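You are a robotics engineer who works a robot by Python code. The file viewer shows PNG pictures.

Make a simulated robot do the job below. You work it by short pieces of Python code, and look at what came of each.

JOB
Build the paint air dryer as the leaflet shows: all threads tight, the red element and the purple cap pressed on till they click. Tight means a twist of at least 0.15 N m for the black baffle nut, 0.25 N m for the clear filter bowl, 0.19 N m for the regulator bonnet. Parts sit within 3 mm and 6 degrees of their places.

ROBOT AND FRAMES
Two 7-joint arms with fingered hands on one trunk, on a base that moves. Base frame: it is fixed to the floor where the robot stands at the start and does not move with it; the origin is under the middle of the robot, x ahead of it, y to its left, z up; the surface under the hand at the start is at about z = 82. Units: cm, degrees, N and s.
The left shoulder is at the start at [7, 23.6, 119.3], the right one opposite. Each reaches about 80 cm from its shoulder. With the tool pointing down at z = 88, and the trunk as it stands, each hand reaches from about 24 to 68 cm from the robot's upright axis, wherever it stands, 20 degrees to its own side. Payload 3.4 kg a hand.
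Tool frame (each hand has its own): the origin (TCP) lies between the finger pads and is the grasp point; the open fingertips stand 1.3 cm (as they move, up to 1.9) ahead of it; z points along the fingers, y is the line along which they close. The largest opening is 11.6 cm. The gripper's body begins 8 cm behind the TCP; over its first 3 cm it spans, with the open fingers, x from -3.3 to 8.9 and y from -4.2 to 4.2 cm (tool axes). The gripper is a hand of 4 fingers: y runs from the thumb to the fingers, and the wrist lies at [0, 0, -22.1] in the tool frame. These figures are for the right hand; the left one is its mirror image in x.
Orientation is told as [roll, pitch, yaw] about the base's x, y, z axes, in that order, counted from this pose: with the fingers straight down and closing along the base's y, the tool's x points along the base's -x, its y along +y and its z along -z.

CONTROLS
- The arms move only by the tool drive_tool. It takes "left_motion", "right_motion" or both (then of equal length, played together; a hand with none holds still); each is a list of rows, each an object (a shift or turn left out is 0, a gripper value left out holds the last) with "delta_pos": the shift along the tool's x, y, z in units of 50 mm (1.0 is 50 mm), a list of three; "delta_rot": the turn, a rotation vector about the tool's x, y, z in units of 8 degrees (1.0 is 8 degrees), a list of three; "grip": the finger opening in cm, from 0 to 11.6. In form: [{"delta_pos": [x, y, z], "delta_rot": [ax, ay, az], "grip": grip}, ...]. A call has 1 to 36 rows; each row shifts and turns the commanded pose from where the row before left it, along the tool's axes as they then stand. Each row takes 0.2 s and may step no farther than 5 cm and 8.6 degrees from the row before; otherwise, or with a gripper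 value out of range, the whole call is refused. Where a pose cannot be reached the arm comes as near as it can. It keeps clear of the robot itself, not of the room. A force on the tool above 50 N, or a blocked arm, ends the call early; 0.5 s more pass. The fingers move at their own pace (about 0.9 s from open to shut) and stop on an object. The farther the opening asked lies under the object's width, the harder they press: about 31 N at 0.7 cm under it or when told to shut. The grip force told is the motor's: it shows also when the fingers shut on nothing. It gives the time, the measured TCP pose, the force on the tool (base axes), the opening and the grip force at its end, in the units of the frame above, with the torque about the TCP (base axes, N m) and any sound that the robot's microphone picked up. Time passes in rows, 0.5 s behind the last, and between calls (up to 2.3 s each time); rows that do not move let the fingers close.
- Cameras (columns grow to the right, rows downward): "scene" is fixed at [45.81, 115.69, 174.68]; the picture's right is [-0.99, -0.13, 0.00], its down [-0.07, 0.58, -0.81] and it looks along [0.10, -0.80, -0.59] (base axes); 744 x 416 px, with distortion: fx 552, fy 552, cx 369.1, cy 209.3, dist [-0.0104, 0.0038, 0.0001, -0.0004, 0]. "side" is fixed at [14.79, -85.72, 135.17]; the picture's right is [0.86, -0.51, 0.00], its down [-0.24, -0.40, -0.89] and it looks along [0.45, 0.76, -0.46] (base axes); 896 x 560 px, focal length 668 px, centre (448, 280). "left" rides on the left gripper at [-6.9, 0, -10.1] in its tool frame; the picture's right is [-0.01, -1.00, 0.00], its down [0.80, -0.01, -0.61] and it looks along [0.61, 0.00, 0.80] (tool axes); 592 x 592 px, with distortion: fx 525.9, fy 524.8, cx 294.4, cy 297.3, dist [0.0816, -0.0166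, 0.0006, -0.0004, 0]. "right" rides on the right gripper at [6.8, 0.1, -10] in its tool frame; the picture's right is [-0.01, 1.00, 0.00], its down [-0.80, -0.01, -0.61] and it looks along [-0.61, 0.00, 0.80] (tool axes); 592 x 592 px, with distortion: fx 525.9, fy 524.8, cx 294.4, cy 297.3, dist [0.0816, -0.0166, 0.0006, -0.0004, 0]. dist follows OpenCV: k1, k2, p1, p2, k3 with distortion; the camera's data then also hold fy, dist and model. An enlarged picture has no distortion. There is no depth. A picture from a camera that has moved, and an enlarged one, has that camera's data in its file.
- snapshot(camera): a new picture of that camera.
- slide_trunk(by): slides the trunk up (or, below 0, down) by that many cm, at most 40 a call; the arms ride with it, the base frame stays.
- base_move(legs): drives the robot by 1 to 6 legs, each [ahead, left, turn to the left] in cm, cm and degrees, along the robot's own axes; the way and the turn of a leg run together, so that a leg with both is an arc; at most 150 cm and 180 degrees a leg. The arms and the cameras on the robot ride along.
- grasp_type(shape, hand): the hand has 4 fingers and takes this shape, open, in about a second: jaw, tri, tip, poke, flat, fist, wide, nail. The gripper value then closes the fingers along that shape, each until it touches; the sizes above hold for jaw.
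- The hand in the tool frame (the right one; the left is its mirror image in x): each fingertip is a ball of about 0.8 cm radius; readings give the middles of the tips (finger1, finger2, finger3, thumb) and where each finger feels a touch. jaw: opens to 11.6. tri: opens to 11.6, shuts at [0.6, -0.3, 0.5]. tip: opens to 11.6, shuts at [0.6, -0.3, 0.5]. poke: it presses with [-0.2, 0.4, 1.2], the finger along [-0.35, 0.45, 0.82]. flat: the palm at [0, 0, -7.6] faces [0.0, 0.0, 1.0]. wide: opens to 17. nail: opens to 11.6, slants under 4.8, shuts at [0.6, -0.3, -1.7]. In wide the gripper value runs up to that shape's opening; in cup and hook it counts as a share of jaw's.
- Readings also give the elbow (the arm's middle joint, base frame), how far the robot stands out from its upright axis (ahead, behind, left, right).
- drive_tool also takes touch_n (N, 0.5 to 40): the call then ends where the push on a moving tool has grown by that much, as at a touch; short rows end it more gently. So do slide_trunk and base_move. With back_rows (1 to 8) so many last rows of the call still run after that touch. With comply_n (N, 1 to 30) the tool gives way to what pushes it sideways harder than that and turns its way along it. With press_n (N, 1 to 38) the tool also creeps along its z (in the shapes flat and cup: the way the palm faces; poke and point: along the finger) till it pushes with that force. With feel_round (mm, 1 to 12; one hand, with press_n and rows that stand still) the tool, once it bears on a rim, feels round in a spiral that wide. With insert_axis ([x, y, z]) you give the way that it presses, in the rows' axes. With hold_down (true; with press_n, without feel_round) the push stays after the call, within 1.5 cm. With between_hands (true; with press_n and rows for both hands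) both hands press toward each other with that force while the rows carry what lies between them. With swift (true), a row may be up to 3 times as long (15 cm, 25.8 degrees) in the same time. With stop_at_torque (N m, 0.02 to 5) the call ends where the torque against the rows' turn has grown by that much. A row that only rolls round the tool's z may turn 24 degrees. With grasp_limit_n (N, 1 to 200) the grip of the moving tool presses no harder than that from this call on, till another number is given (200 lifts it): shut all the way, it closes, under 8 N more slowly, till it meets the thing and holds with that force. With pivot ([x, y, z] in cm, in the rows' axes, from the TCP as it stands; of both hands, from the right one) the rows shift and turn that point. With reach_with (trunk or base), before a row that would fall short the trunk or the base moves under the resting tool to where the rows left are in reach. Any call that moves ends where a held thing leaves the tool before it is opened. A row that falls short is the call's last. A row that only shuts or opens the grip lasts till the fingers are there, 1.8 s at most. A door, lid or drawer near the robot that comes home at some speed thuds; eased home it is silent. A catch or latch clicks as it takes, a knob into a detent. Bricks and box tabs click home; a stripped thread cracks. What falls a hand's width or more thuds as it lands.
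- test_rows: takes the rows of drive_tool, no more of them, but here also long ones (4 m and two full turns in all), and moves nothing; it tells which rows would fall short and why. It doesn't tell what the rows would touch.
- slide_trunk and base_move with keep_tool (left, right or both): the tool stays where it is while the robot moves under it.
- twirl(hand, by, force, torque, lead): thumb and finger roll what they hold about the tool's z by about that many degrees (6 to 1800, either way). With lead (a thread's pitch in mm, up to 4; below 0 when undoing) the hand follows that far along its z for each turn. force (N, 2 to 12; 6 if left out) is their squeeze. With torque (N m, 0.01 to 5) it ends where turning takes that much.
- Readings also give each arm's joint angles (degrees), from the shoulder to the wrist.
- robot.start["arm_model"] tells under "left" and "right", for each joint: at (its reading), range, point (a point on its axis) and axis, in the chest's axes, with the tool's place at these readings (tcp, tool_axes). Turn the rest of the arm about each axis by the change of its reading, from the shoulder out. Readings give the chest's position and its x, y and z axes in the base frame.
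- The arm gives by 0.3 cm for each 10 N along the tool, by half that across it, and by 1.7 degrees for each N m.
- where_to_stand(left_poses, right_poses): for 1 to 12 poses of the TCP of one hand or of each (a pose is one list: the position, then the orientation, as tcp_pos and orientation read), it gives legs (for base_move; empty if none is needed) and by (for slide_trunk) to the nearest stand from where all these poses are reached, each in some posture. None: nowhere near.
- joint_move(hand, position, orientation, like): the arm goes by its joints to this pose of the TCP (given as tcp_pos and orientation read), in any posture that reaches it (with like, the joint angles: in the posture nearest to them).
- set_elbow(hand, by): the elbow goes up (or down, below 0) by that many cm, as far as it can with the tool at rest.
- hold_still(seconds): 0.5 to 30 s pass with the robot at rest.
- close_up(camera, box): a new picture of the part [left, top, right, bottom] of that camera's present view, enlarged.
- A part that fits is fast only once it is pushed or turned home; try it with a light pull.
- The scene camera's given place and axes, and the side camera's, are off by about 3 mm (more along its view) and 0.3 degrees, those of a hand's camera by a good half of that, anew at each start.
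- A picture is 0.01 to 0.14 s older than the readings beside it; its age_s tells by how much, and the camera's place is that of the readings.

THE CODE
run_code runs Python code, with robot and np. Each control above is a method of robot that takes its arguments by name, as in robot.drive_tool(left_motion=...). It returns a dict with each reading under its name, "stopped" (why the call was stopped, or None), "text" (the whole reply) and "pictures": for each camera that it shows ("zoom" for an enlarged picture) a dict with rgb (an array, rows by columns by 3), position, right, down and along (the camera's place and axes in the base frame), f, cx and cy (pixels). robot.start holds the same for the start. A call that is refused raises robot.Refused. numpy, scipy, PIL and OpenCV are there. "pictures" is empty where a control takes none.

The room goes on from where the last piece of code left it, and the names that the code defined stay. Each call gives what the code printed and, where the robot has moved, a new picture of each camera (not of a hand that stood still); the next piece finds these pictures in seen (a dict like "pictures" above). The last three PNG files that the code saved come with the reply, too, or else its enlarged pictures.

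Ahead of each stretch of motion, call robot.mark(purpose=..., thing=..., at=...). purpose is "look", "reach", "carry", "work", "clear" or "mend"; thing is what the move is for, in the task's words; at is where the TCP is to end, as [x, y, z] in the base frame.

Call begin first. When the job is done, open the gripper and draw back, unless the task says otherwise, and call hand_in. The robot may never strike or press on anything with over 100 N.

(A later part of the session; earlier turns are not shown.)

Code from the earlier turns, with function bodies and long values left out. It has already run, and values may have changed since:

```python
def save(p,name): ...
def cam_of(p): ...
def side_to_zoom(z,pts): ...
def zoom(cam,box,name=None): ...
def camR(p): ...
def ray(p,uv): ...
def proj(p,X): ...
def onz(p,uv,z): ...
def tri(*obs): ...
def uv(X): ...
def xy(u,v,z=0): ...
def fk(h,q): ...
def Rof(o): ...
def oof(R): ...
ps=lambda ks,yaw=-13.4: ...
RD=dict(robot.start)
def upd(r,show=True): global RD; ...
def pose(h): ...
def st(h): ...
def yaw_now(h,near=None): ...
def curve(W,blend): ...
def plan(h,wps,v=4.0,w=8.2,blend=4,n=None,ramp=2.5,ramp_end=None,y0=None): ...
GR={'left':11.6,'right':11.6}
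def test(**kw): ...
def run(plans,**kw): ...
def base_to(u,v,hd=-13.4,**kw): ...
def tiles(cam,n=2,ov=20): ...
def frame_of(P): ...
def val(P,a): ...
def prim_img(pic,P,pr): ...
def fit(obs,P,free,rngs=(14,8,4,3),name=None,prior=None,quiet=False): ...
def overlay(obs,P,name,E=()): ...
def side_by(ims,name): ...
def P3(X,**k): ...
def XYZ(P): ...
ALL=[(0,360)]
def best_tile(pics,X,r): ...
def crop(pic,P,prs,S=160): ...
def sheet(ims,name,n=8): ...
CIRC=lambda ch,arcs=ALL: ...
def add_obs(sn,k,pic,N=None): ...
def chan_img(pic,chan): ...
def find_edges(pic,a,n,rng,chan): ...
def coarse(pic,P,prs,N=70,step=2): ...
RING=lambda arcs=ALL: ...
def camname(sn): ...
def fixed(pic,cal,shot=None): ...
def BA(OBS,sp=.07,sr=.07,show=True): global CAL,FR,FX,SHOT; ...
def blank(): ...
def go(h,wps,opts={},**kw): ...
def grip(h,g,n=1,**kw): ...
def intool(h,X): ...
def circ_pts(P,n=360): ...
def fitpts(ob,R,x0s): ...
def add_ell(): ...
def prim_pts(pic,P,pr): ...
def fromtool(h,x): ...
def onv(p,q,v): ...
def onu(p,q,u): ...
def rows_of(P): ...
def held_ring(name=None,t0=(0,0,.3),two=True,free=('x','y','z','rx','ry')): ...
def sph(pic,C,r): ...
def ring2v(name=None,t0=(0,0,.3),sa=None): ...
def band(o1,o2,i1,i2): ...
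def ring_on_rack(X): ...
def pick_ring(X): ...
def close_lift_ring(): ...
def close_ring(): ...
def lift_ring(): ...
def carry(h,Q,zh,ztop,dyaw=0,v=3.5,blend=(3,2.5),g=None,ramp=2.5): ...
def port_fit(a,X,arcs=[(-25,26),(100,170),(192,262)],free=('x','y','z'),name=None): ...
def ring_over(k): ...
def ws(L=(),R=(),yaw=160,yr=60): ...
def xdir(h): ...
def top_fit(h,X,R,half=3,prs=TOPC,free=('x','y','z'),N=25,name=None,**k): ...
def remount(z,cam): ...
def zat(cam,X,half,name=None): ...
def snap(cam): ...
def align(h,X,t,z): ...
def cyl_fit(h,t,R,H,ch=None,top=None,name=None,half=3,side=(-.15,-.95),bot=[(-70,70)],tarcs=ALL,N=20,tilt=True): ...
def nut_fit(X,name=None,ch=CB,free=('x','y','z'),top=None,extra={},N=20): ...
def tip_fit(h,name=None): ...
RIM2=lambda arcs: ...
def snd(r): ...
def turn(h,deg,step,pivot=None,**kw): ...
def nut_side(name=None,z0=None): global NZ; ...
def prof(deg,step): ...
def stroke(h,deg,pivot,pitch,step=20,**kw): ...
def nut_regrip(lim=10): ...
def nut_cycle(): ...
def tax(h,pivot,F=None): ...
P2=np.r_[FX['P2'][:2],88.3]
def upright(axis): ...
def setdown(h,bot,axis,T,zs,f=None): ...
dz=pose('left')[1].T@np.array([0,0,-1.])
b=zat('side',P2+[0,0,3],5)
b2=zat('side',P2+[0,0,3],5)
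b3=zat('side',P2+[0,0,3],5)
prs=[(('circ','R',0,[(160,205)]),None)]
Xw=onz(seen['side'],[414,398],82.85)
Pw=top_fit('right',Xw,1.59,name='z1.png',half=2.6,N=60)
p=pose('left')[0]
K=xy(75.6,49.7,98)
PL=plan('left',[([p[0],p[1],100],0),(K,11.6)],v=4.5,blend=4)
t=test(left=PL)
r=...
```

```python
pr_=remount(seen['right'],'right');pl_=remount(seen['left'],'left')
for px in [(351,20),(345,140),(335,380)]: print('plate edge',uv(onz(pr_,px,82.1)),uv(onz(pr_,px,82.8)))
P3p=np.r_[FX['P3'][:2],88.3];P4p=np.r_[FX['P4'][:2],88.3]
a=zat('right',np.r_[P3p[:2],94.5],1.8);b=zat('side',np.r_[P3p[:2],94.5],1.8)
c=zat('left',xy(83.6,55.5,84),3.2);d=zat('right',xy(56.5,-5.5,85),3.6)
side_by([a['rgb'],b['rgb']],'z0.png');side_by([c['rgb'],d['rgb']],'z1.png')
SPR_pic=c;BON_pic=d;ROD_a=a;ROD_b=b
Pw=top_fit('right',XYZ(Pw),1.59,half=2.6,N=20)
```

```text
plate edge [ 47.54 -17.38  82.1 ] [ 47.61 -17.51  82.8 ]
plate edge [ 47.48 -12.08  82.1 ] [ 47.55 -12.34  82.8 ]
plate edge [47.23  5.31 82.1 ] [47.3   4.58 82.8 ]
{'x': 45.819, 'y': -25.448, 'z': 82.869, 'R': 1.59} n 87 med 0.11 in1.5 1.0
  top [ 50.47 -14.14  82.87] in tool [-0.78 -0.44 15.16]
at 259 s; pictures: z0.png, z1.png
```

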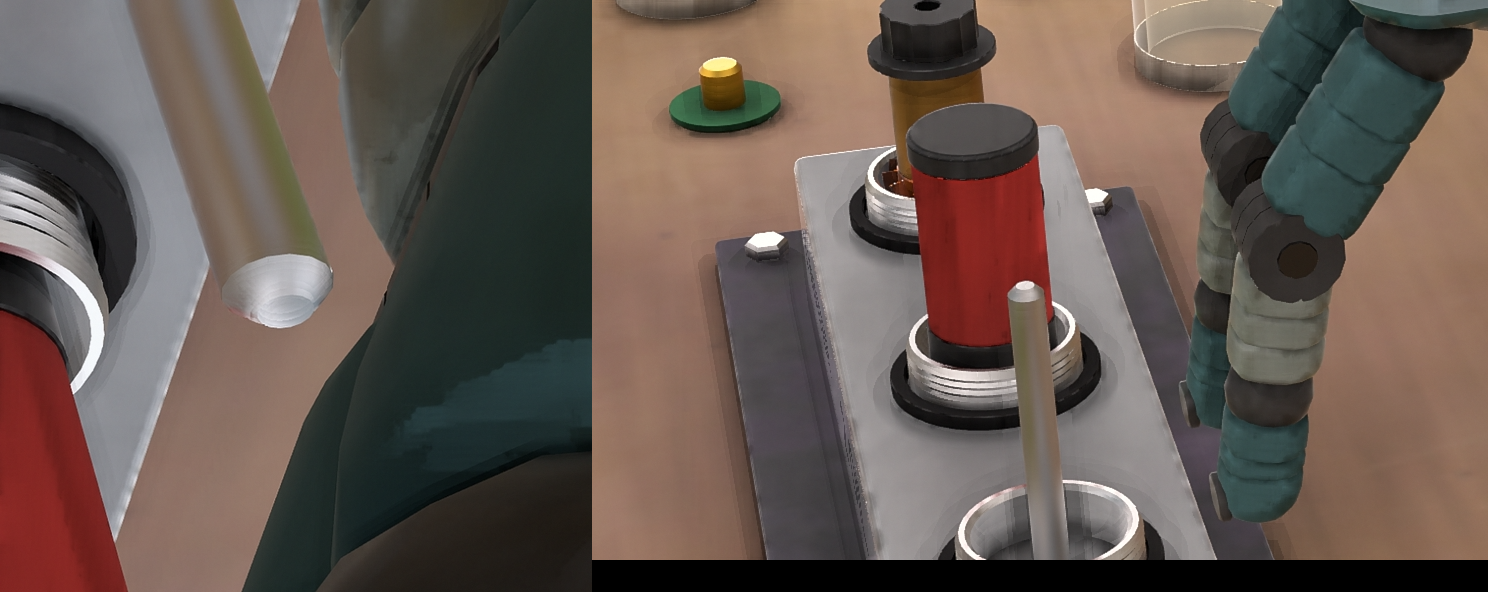

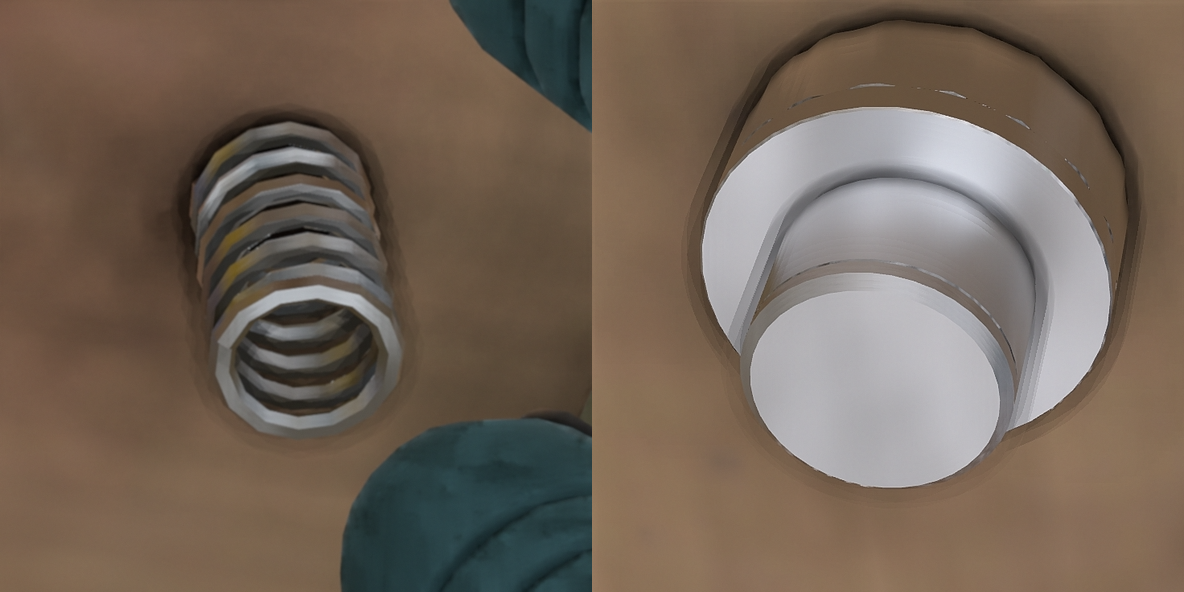

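```python
print(tri((ROD_a,[289,309]),(ROD_b,[433,286])));ROD=tri((ROD_a,[289,309]),(ROD_b,[433,286]))[0];print(uv(ROD))
Xw=XYZ(Pw);dy=-13.4-yaw_now('right',77)
PR=plan('right',[([Xw[0],Xw[1],92],dy,4.0),([Xw[0],Xw[1],85.3],dy)],v=2.2,blend=2)
t=test(right=PR);print(t)
if t.startswith('every'):
    r=run({'right':PR});print(RD['right_fingertips'])
    a=zat('right',Xw,4.5);b=zat('side',Xw+[0,0,3],7);side_by([a['rgb'],b['rgb']],'z0.png')
    Pw=top_fit('right',Xw,1.59,half=2.6,N=20)
```

```text
(array([ 39.88, -11.75,  94.42]), array([0.01, 0.01]))
[41.52 -2.19 94.42]
every row is in reach
right fingertips at the last pose, as now bent (base frame): [[45.3, -19.1, 84.6], [48.9, -20.0, 84.5], [46.1, -32.0, 84.6], [42.5, -31.2, 84.6]]
right t 263.5 p [ 45.75 -25.57  85.29] uv [ 50.43 -14.27] o [0.3, 0.0, -13.3] F [-0.2, -0.4, -1.0] T [0.05, 0.02, -0.01] open 3.95 0.0 q [74.3, 66.1, -94.7, 116.6, 75.6, -75.7, -47.6] stopped None
   err [-0.07 -0.12 -0.01] rows 16
[[1.92, 2.64, -1.5], [-1.91, 2.61, -1.73], [-1.89, -2.62, -1.58], [1.82, -2.52, -1.58]]
{'x': 45.966, 'y': -25.459, 'z': 82.86, 'R': 1.59} n 87 med 0.15 in1.5 0.99
  top [ 50.61 -14.11  82.86] in tool [-0.18  0.14  2.43]
at 264 s; pictures: scene, right, side, z0.png
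```

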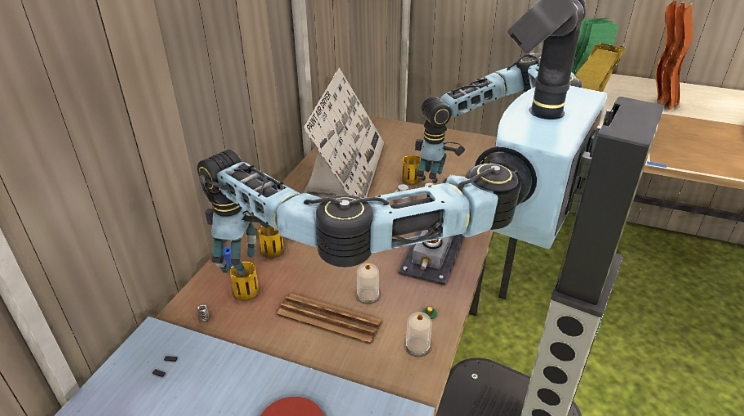

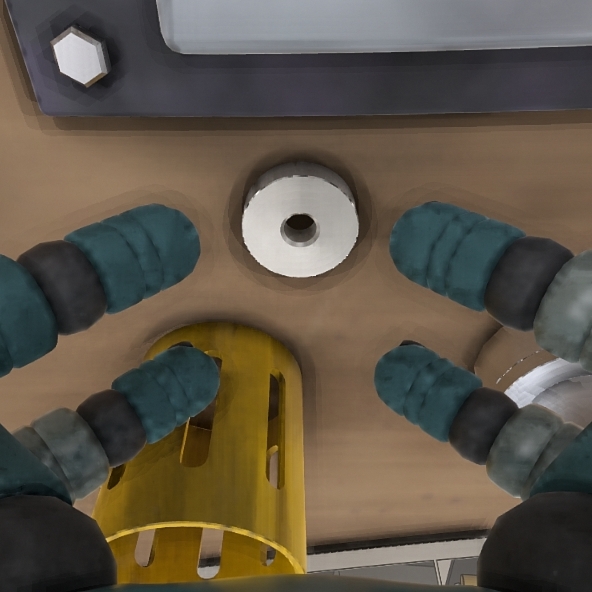

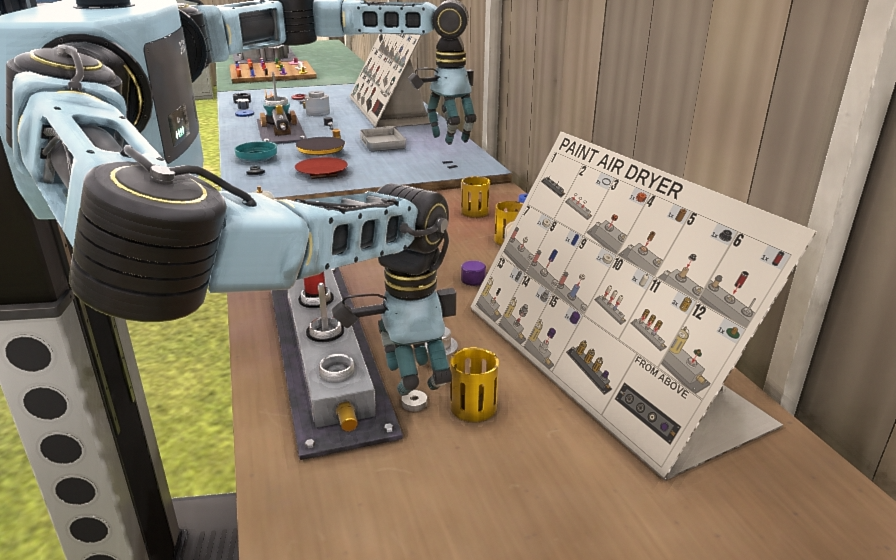

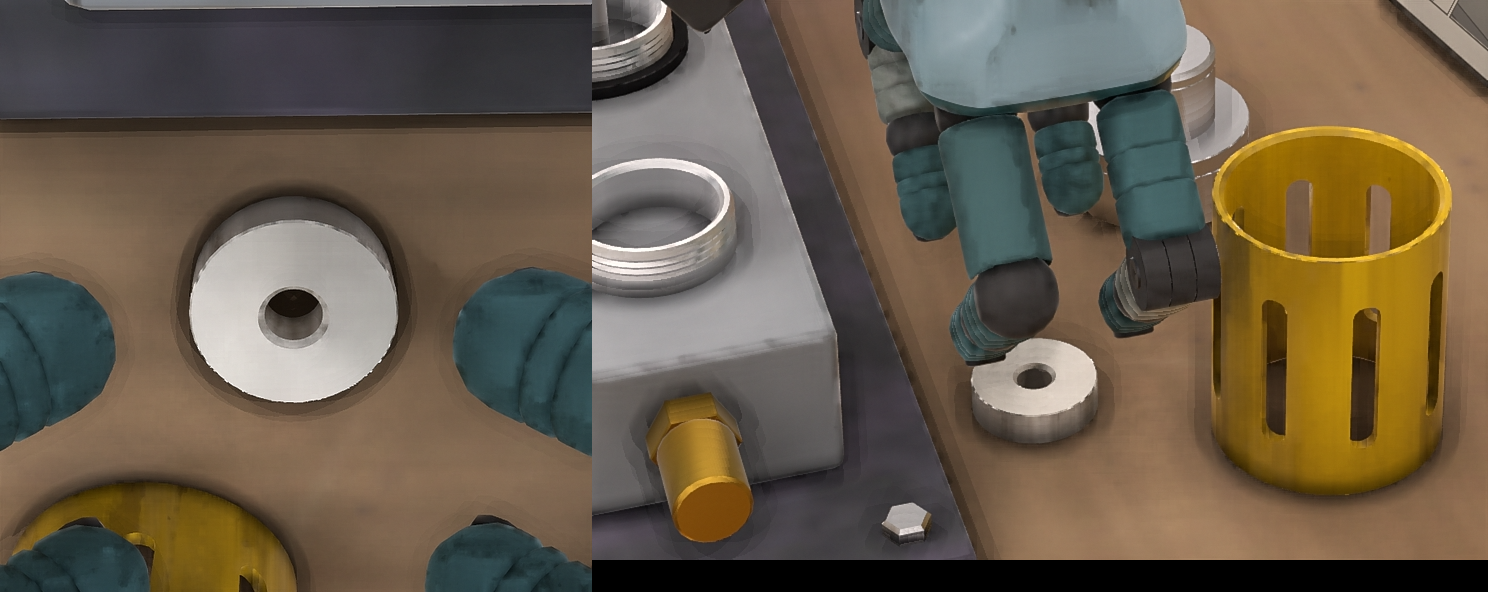

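```python
print(uv(onv(seen['side'],[343,327],-15.5)),uv(onv(seen['side'],[343,327],-12.5)))
a=zat('side',xy(43.5,-14,93),5);save(a,'z0.png')
```

```text
[ 41.88 -15.5   95.75] [ 42.24 -12.5   93.91]
at 264 s; pictures: z0.png
```

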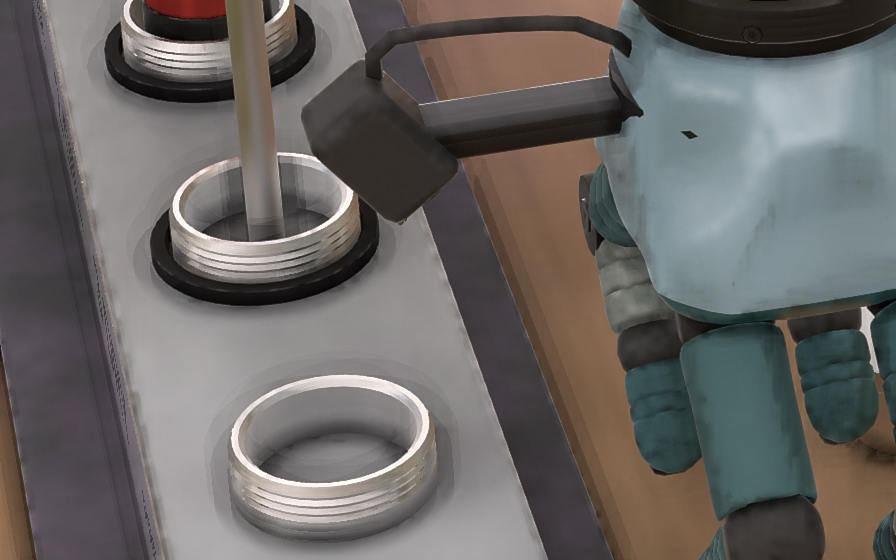

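```python
Xw=XYZ(Pw)
r=go('right',[([Xw[0],Xw[1],83.2],0,3.0),([Xw[0],Xw[1],81.15],0)],v=.8,blend=.8,ramp=1.5,ramp_end=3,opts=dict(touch_n=3))
print(RD['right_fingertips'],r.get('right_touch'))
Pw=top_fit('right',Xw,1.59,half=2.6,N=10)
b=zat('side',Xw+[0,0,1],4);save(b,'z0.png')
```

```text
right t 266.6 p [ 45.85 -25.37  81.27] uv [ 50.48 -14.05] o [-0.2, -0.1, -13.3] F [0.3, 0.1, 2.1] T [-0.01, -0.01, -0.01] open 3.01 0.1 q [69.9, 62.9, -96.6, 112.7, 71.1, -71.3, -46.7] stopped stopped in row 8 (right hand): the force on the tool changed by as much as was asked; the commanded pose now lies on the row's line, as far along as the tool got
   err [-0.12  0.09  0.12] rows 8
[[1.93, 2.28, -1.8], [-1.89, 2.25, -1.82], [-1.89, -2.28, -1.72], [1.93, -2.29, -1.78]] [[1.87, 2.25, -0.75], [-1.75, 2.12, -0.8], None, [2.17, -2.01, -0.83]]
{'x': 45.893, 'y': -25.502, 'z': 82.881, 'R': 1.59} n 81 med 0.25 in1.5 0.99
  top [ 50.55 -14.17  82.88] in tool [-0.07 -0.12 -1.61]
at 267 s; pictures: scene, right, side, z0.png
```

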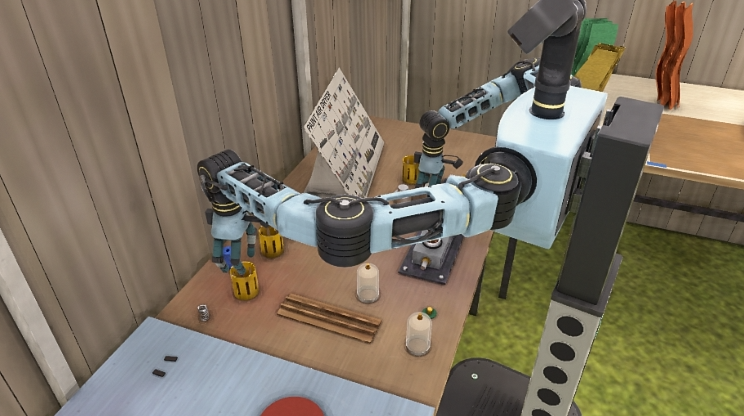

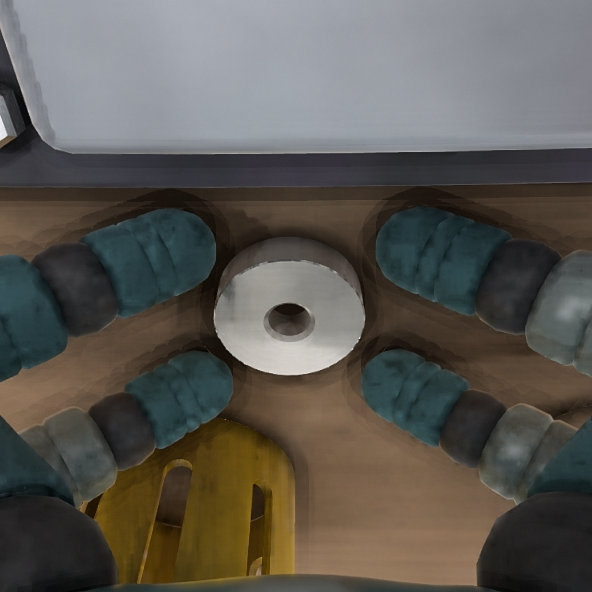

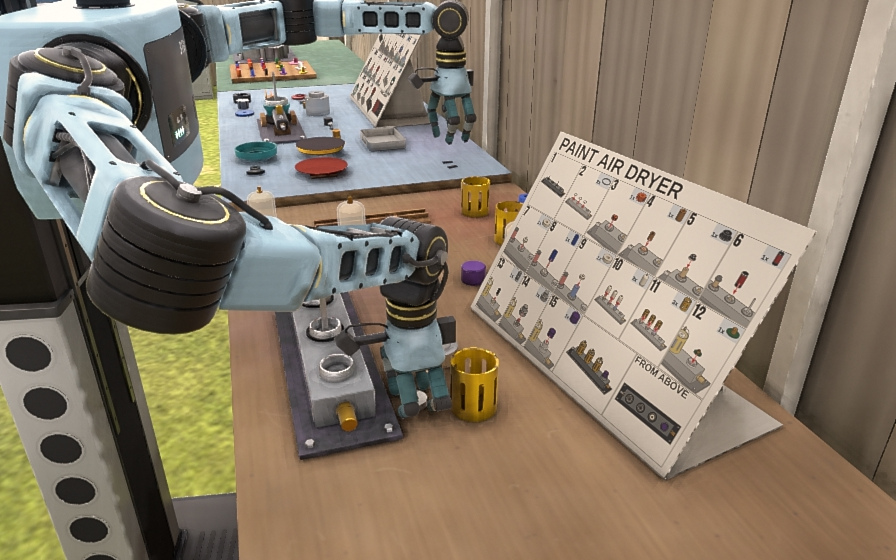

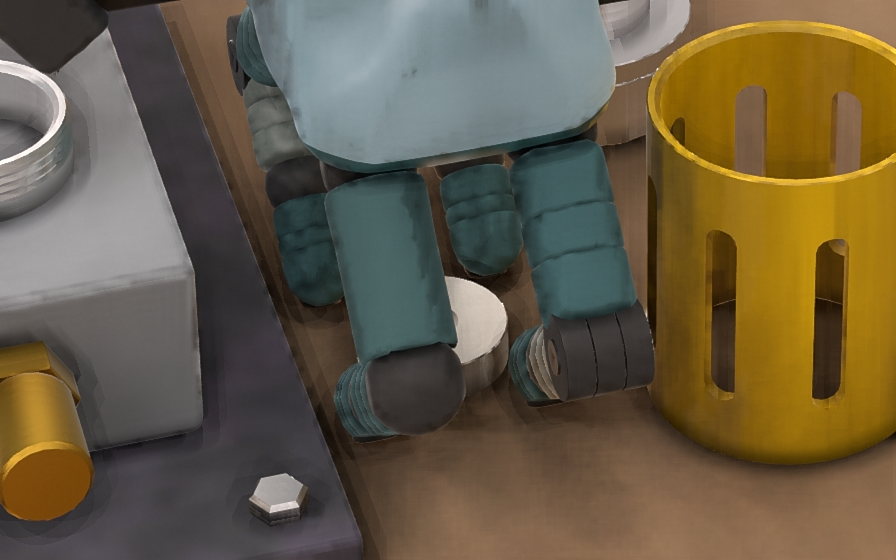

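```python
r=upd(robot.drive_tool(right_motion=[dict(delta_pos=[-.05/5,-.1/5,0],grip=0)]+[dict(delta_pos=[0,0,0])]*3,grasp_limit_n=3,press_n=3));GR['right']=0
st('right');print(RD['right_fingertips'],r.get('right_touch'),r.get('right_mean force'));snd(r)
def disc_fit(h,t,name=None,half=2.4,free=('x','y','z')):
    X=fromtool(h,t);a=zat(h,X,half)
    prs=[(('circ','R',0,[(-8,8),(75,105),(172,188),(255,285)]),None),(('circ','Rh',0,ALL),None)]
    P=coarse(a,P3(X,R=1.59,Rh=.54,rx=0,ry=0),prs,N=24);P=fit([(a,prs)],P,list(free),rngs=(8,5,3),name=name)
    print('  disc top',uv(XYZ(P)),'in tool',intool(h,XYZ(P)));return P
Pd=disc_fit('right',[0,0,-1.6],'z0.png')
```

```text
right t 268.1 p [ 45.84 -25.52  80.95] uv [ 50.51 -14.2 ] o [-0.3, 0.0, -13.3] F [-1.4, 0.1, 3.0] T [0.02, -0.02, 0.02] open 0.72 2.7 q [69.8, 62.8, -96.6, 112.2, 71.1, -71.2, -47.0] stopped None
[[1.96, 1.08, -1.84], [-1.85, 1.22, -1.71], [-1.95, -0.97, -1.82], [1.93, -1.09, -1.73]] [[1.49, 0.78, -1.3], [-1.54, 0.93, -1.47], [-1.36, -0.74, -1.71], [1.46, -0.7, -1.58]] [0.15, 0.25, 2.21]
["right joints allow a turn about the tool's z of: [220.0, -120.0]"]
{'x': 46.01, 'y': -25.466, 'z': 82.654, 'R': 1.59, 'Rh': 0.54, 'rx': 0.0, 'ry': 0.0} n 104 med 0.54 in1.5 0.84
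  disc top [ 50.66 -14.11  82.65] in tool [-0.15  0.08 -1.7 ]
at 268 s; pictures: scene, right, side, z0.png
```

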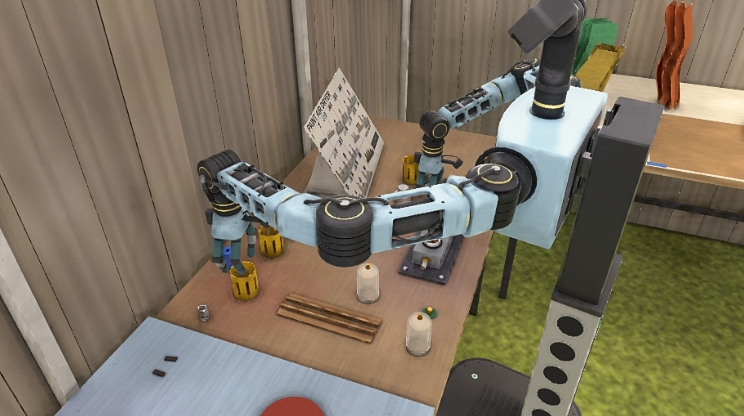

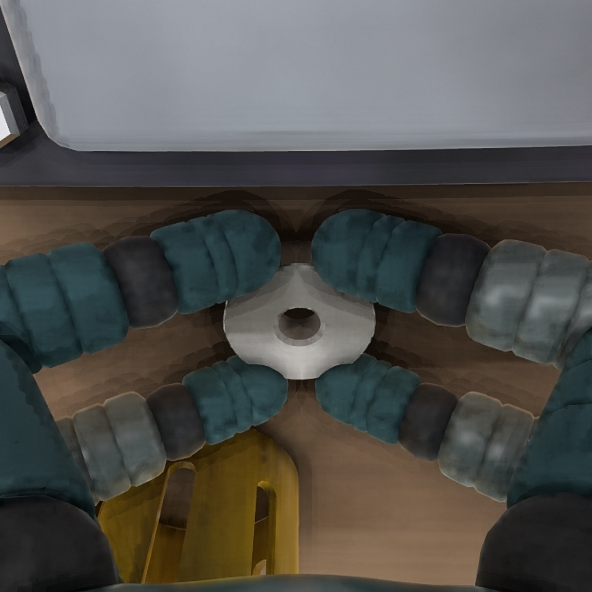

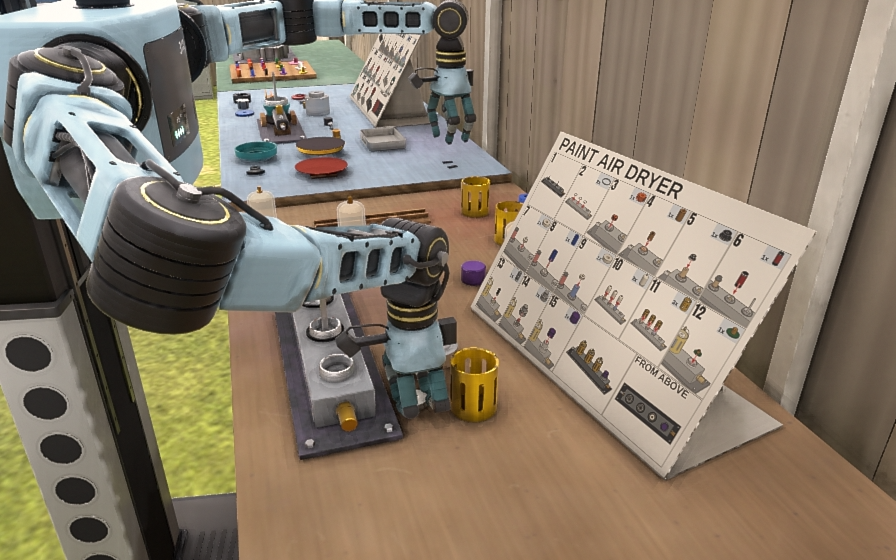

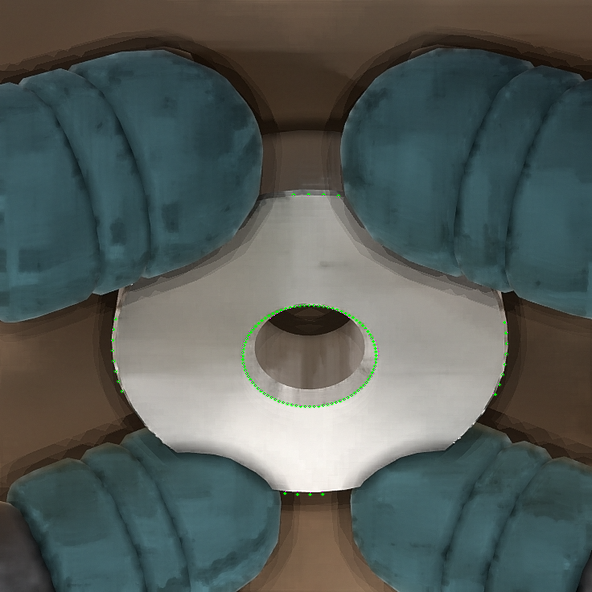

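```python
def disc_fit(h,t,name=None,half=2.4,free=('x','y','z','Rh'),Rh=.54):
    X=fromtool(h,t);a=zat(h,X,half)
    prs=[(('circ','R',0,[(-7,7),(80,110),(172,188),(250,280)]),None),(('circ','Rh',0,[(100,260)]),None)]
    P=coarse(a,P3(X,R=1.59,Rh=Rh,rx=0,ry=0),prs,N=24);P=fit([(a,prs)],P,list(free),rngs=(8,5,3),name=name)
    print('  disc top',uv(XYZ(P)),'in tool',intool(h,XYZ(P)));P['_pic']=a;return P
Pd=disc_fit('right',[0,0,-1.8])
robot.mark(purpose='carry',thing='white disc',at=[ROD[0],ROD[1],94.5])
p=pose('right')[0]
r=go('right',[(p+[0,0,1.6],0)],v=.6,ramp=2,ramp_end=1);snd(r);print(RD['right_fingertips'],r.get('right_touch'))
Pd2=disc_fit('right',[0,0,-1.8],'z0.png')
```

```text
{'x': 45.972, 'y': -25.456, 'z': 82.666, 'R': 1.59, 'Rh': 0.561, 'rx': 0.0, 'ry': 0.0} n 64 med 0.34 in1.5 0.97
  disc top [ 50.62 -14.11  82.67] in tool [-0.11  0.08 -1.72]
right t 269.5 p [ 45.89 -25.5   82.45] uv [ 50.55 -14.17] o [-0.3, -0.1, -13.3] F [0.3, 0.6, -0.7] T [0.03, 0.04, 0.0] open 0.71 2.8 q [70.9, 63.8, -95.6, 113.8, 72.3, -72.9, -47.1] stopped None
   err [ 0.05  0.02 -0.1 ] rows 5
["right joints allow a turn about the tool's z of: [220.0, -120.0]"]
[[1.96, 1.08, -1.84], [-1.85, 1.22, -1.71], [-1.95, -0.97, -1.82], [1.93, -1.09, -1.73]] [[1.35, 0.8, -1.4], [-1.34, 0.89, -1.81], [-1.32, -0.7, -1.72], [1.28, -0.66, -1.8]]
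{'x': 46.033, 'y': -25.438, 'z': 84.142, 'R': 1.59, 'Rh': 0.558, 'rx': 0.0, 'ry': 0.0} n 63 med 0.3 in1.5 0.9
  disc top [ 50.67 -14.08  84.14] in tool [-0.13  0.08 -1.69]
at 270 s; pictures: scene, right, side, z0.png
```

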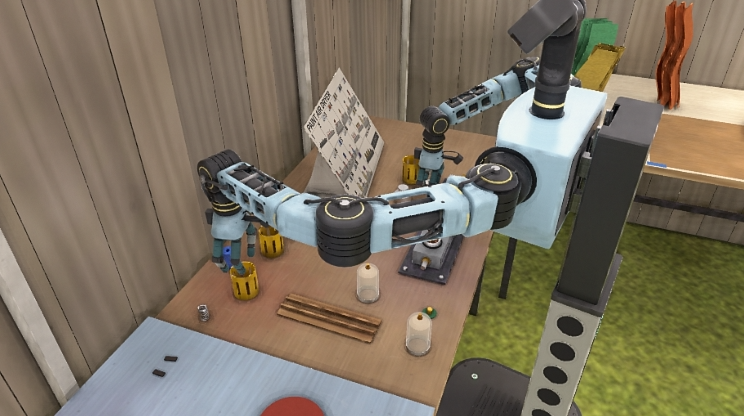

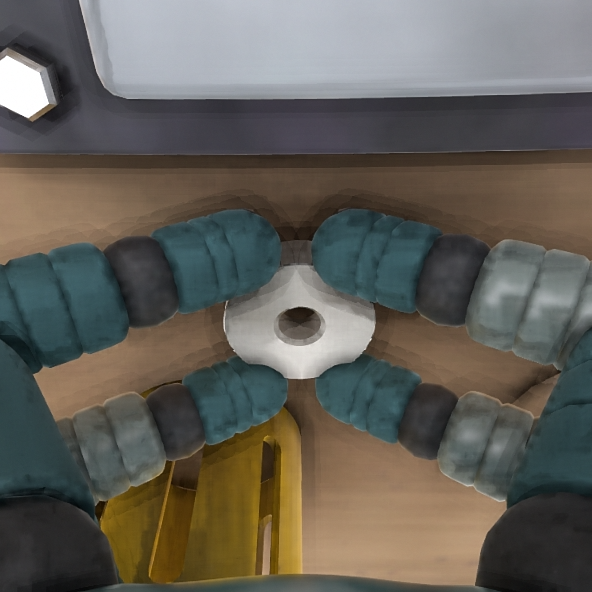

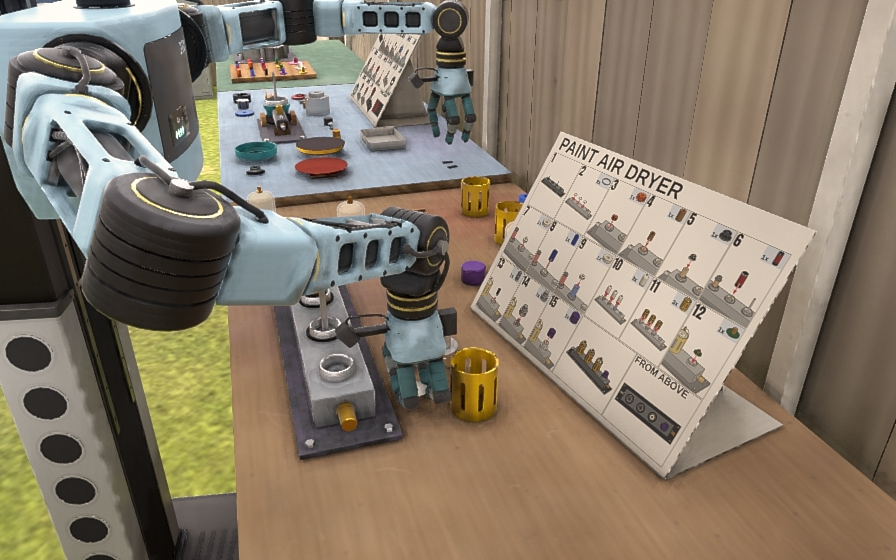

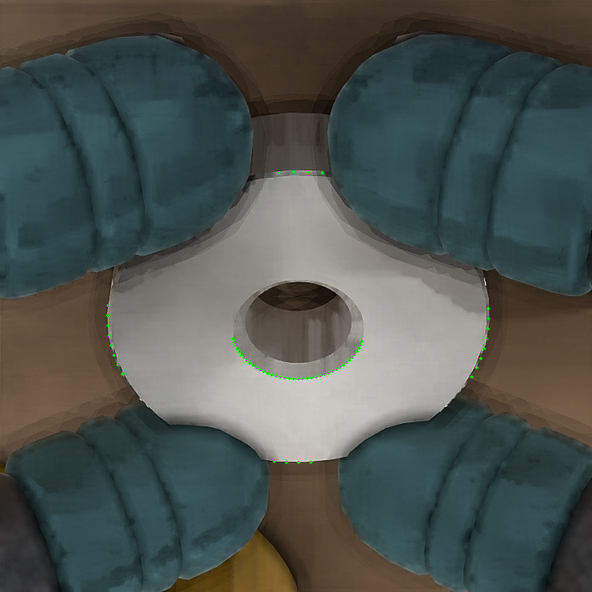

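```python
T=align('right',ROD,(-.05,.08),94.4)
r=carry('right',T,94.4,95.6,v=3,blend=(4,1.2),ramp=3);snd(r)
Pd=disc_fit('right',[0,0,-1.7],'z0.png')
b=zat('side',ROD+[0,0,1],3.5);a=zat('right',ROD-[0,0,2],5);side_by([a['rgb'],b['rgb']],'z1.png')
```

```text
right t 272.6 p [ 39.74 -11.8   94.67] uv [41.39 -2.27] o [0.2, 0.1, -13.3] F [0.3, 0.1, -0.1] T [-0.01, 0.04, 0.0] open 0.7 3.3 q [81.8, 58.6, -88.1, 143.2, 83.4, -90.1, -15.6] stopped None
   err [-0.07  0.02  0.27] rows 13
["right joints allow a turn about the tool's z of: [190.0, -150.0]"]
{'x': 39.827, 'y': -11.731, 'z': 96.354, 'R': 1.59, 'Rh': 0.443, 'rx': 0.0, 'ry': 0.0} n 57 med 0.21 in1.5 0.89
  disc top [41.46 -2.18 96.35] in tool [-0.07  0.09 -1.68]
at 273 s; pictures: scene, right, side, z0.png, z1.png
```

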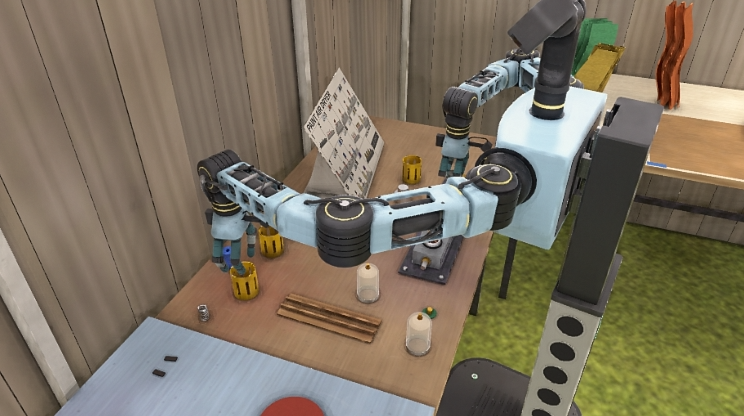

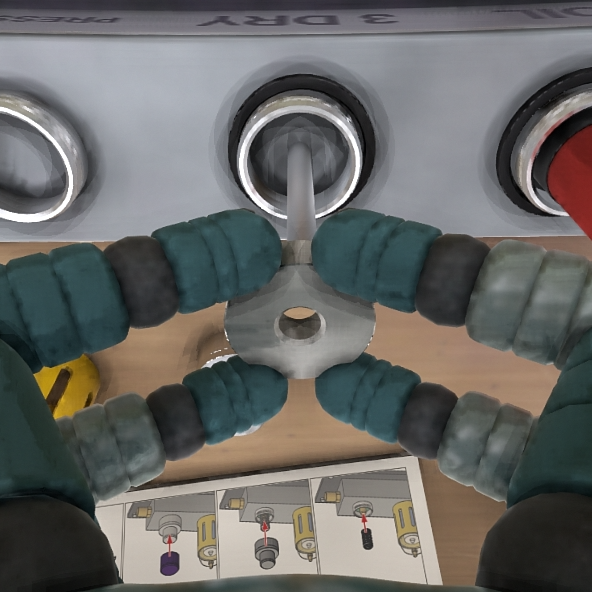

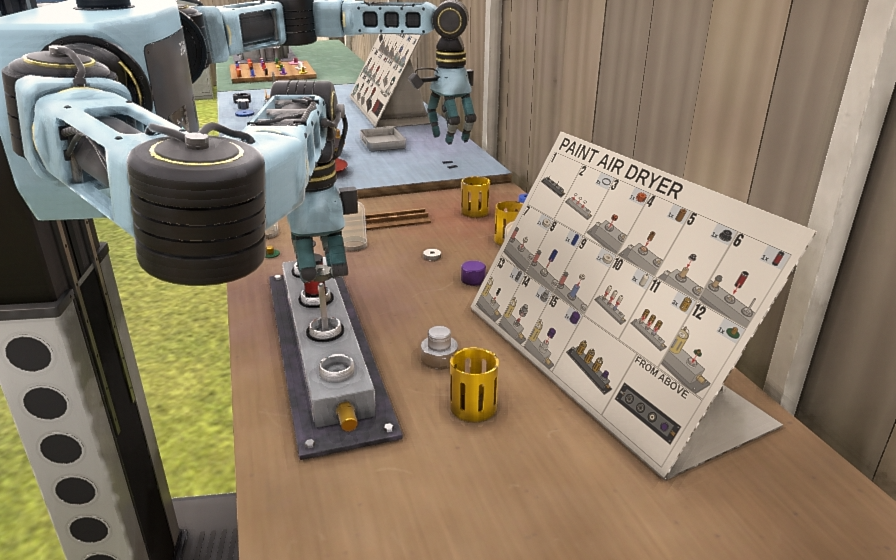

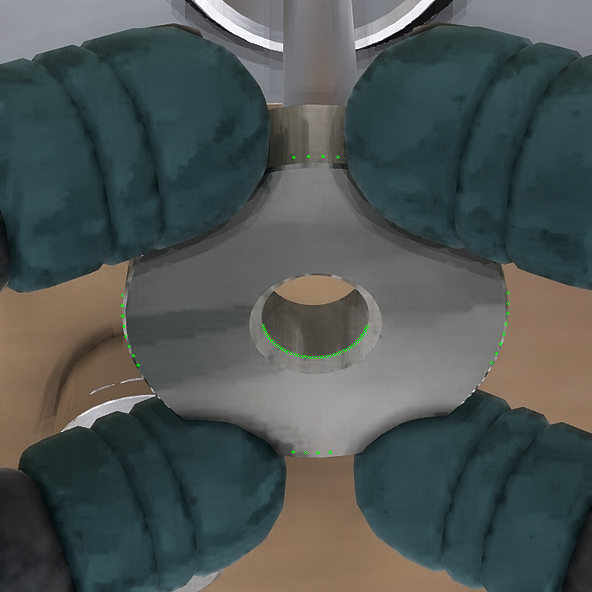

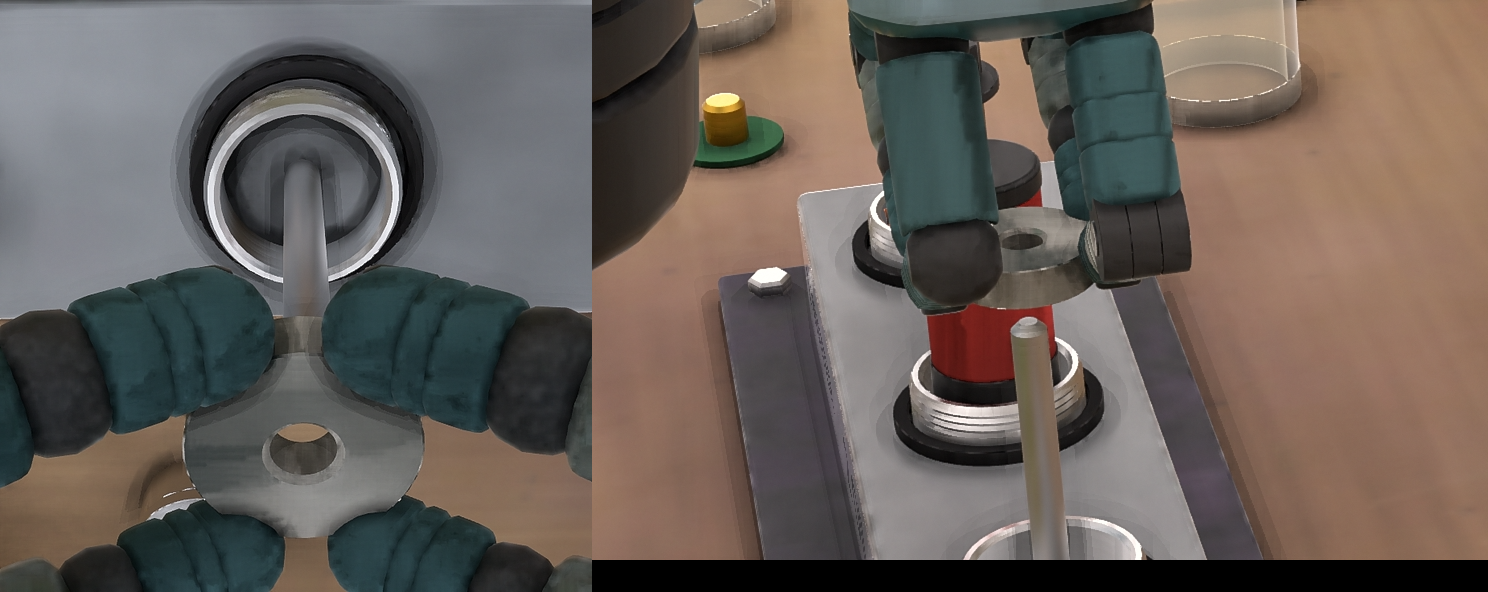

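```python
Hh,e=tri((a,[303.5,453]),(b,[429,239]));print(uv(Hh),e,intool('right',Hh))
Pp,prs=port_fit(a,P3p,arcs=[(-150,150)],free=('x','y'))
print('rod side',uv(onv(b,[437,322],-2.17)))
```

```text
[41.51 -2.17 96.41] [0.03 0.03] [-0.12  0.1  -1.74]
{'x': 39.889, 'y': -11.645, 'z': 88.3, 'R': 2.0} n 75 med 0.3 in1.5 1.0
port [41.5  -2.08 88.3 ]
rod side [41.53 -2.17 94.42]
at 273 s; pictures: none, as the robot has not moved
```

```python
p=pose('right')[0];T=p+xy(.01,.03,0)-xy(0,0,0)
robot.mark(purpose='carry',thing='white disc',at=[T[0],T[1],87.8])
r=go('right',[([T[0],T[1],92.4],0)],v=.45,ramp=1.5,ramp_end=.5,opts=dict(touch_n=1.8));snd(r);print(r.get('right_touch'))
b=zat('side',ROD+[0,0,0],3.5);a=zat('right',ROD,3);side_by([a['rgb'],b['rgb']],'z1.png')
```

```text
right t 274.4 p [ 39.86 -11.79  93.11] uv [41.51 -2.23] o [0.3, 0.1, -13.3] F [-0.8, 0.0, 0.2] T [-0.04, -0.02, 0.03] open 0.71 2.9 q [79.8, 58.5, -89.7, 142.6, 80.2, -88.9, -16.0] stopped stopped in row 7 (right hand): the force on the tool changed by as much as was asked; the commanded pose now lies on the row's line, as far along as the tool got
   err [ 0.1  -0.02  0.71] rows 7
["right joints allow a turn about the tool's z of: [190.0, -150.0]", "stopped in row 7 (right hand): the force on the tool changed by as much as was asked; the commanded pose now lies on the row's line, as far along as the tool got"]
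[[1.44, 0.72, -1.71], [-1.33, 0.86, -1.78], [-1.43, -0.7, -1.58], [1.3, -0.68, -1.82]]
at 274 s; pictures: scene, right, side, z1.png
```

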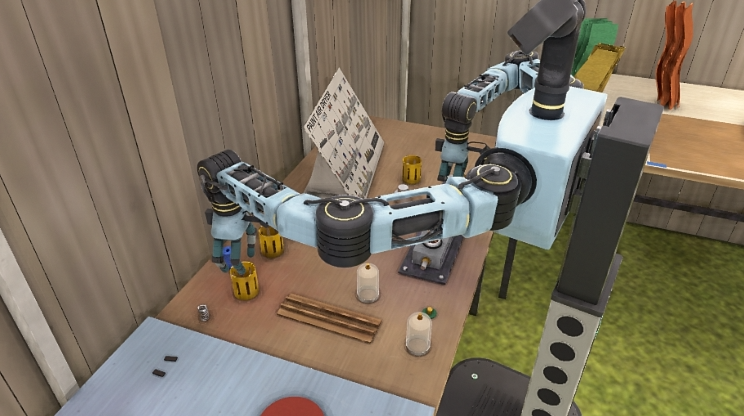

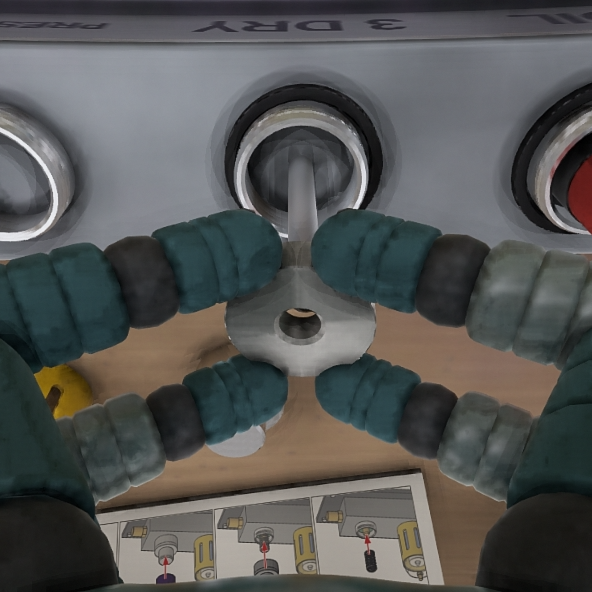

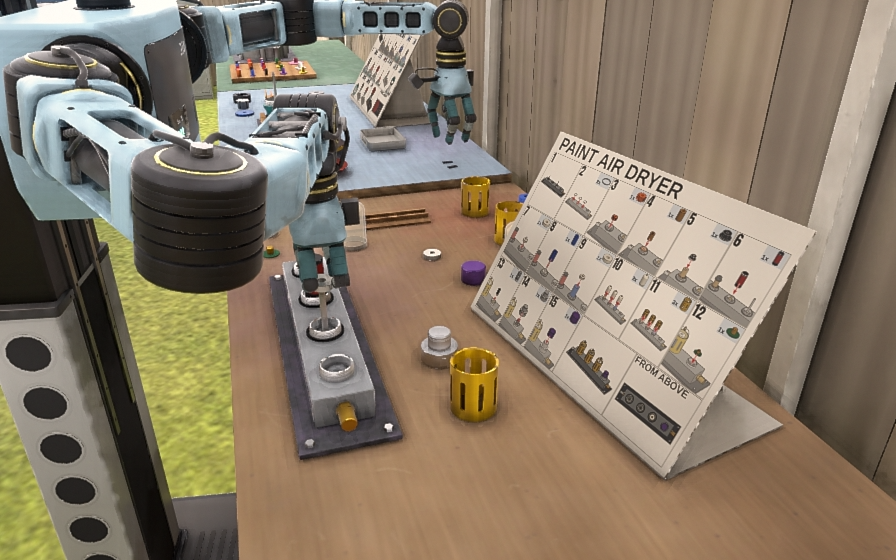

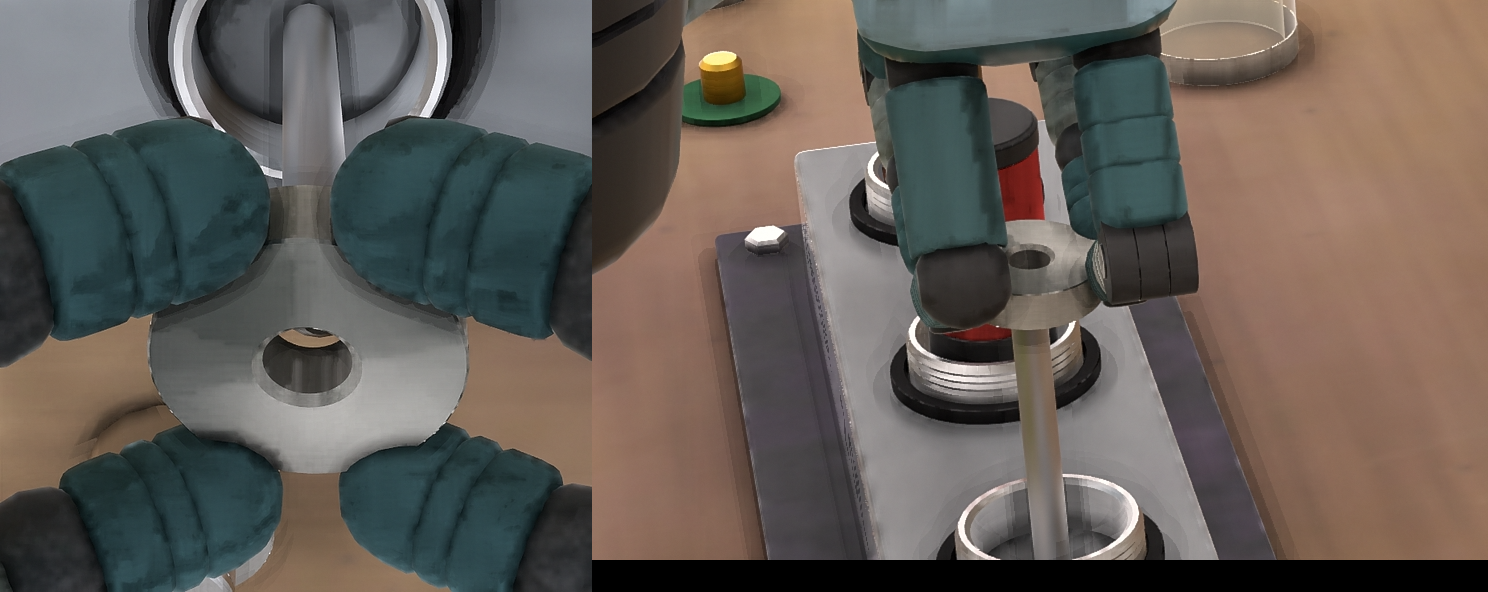

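```python
p=pose('right')[0];T=p+xy(-.09,.07,0)-xy(0,0,0)
r=go('right',[([T[0],T[1],92.6],0),([T[0],T[1],87.8],0)],v=.7,blend=.3,ramp=2.5,ramp_end=1.5,opts=dict(touch_n=3.5));snd(r);print(r.get('right_touch'))
b=zat('side',P3p+[0,0,2],5);a=zat('right',P3p+[0,0,1],3);side_by([a['rgb'],b['rgb']],'z1.png')
```

```text
right t 277.3 p [ 39.73 -11.79  87.89] uv [41.38 -2.26] o [-0.2, 0.1, -13.4] F [0.9, 0.7, -0.1] T [-0.01, 0.01, 0.02] open 0.71 3.0 q [73.3, 57.1, -95.6, 139.8, 69.0, -84.7, -15.9] stopped None
   err [-0.06 -0.09  0.09] rows 10
["right joints allow a turn about the tool's z of: [190.0, -160.0]"]
[[1.43, 0.79, -1.82], [-1.35, 0.9, -1.84], [-1.42, -0.76, -1.78], [1.29, -0.64, -1.79]]
at 277 s; pictures: scene, right, side, z1.png
```

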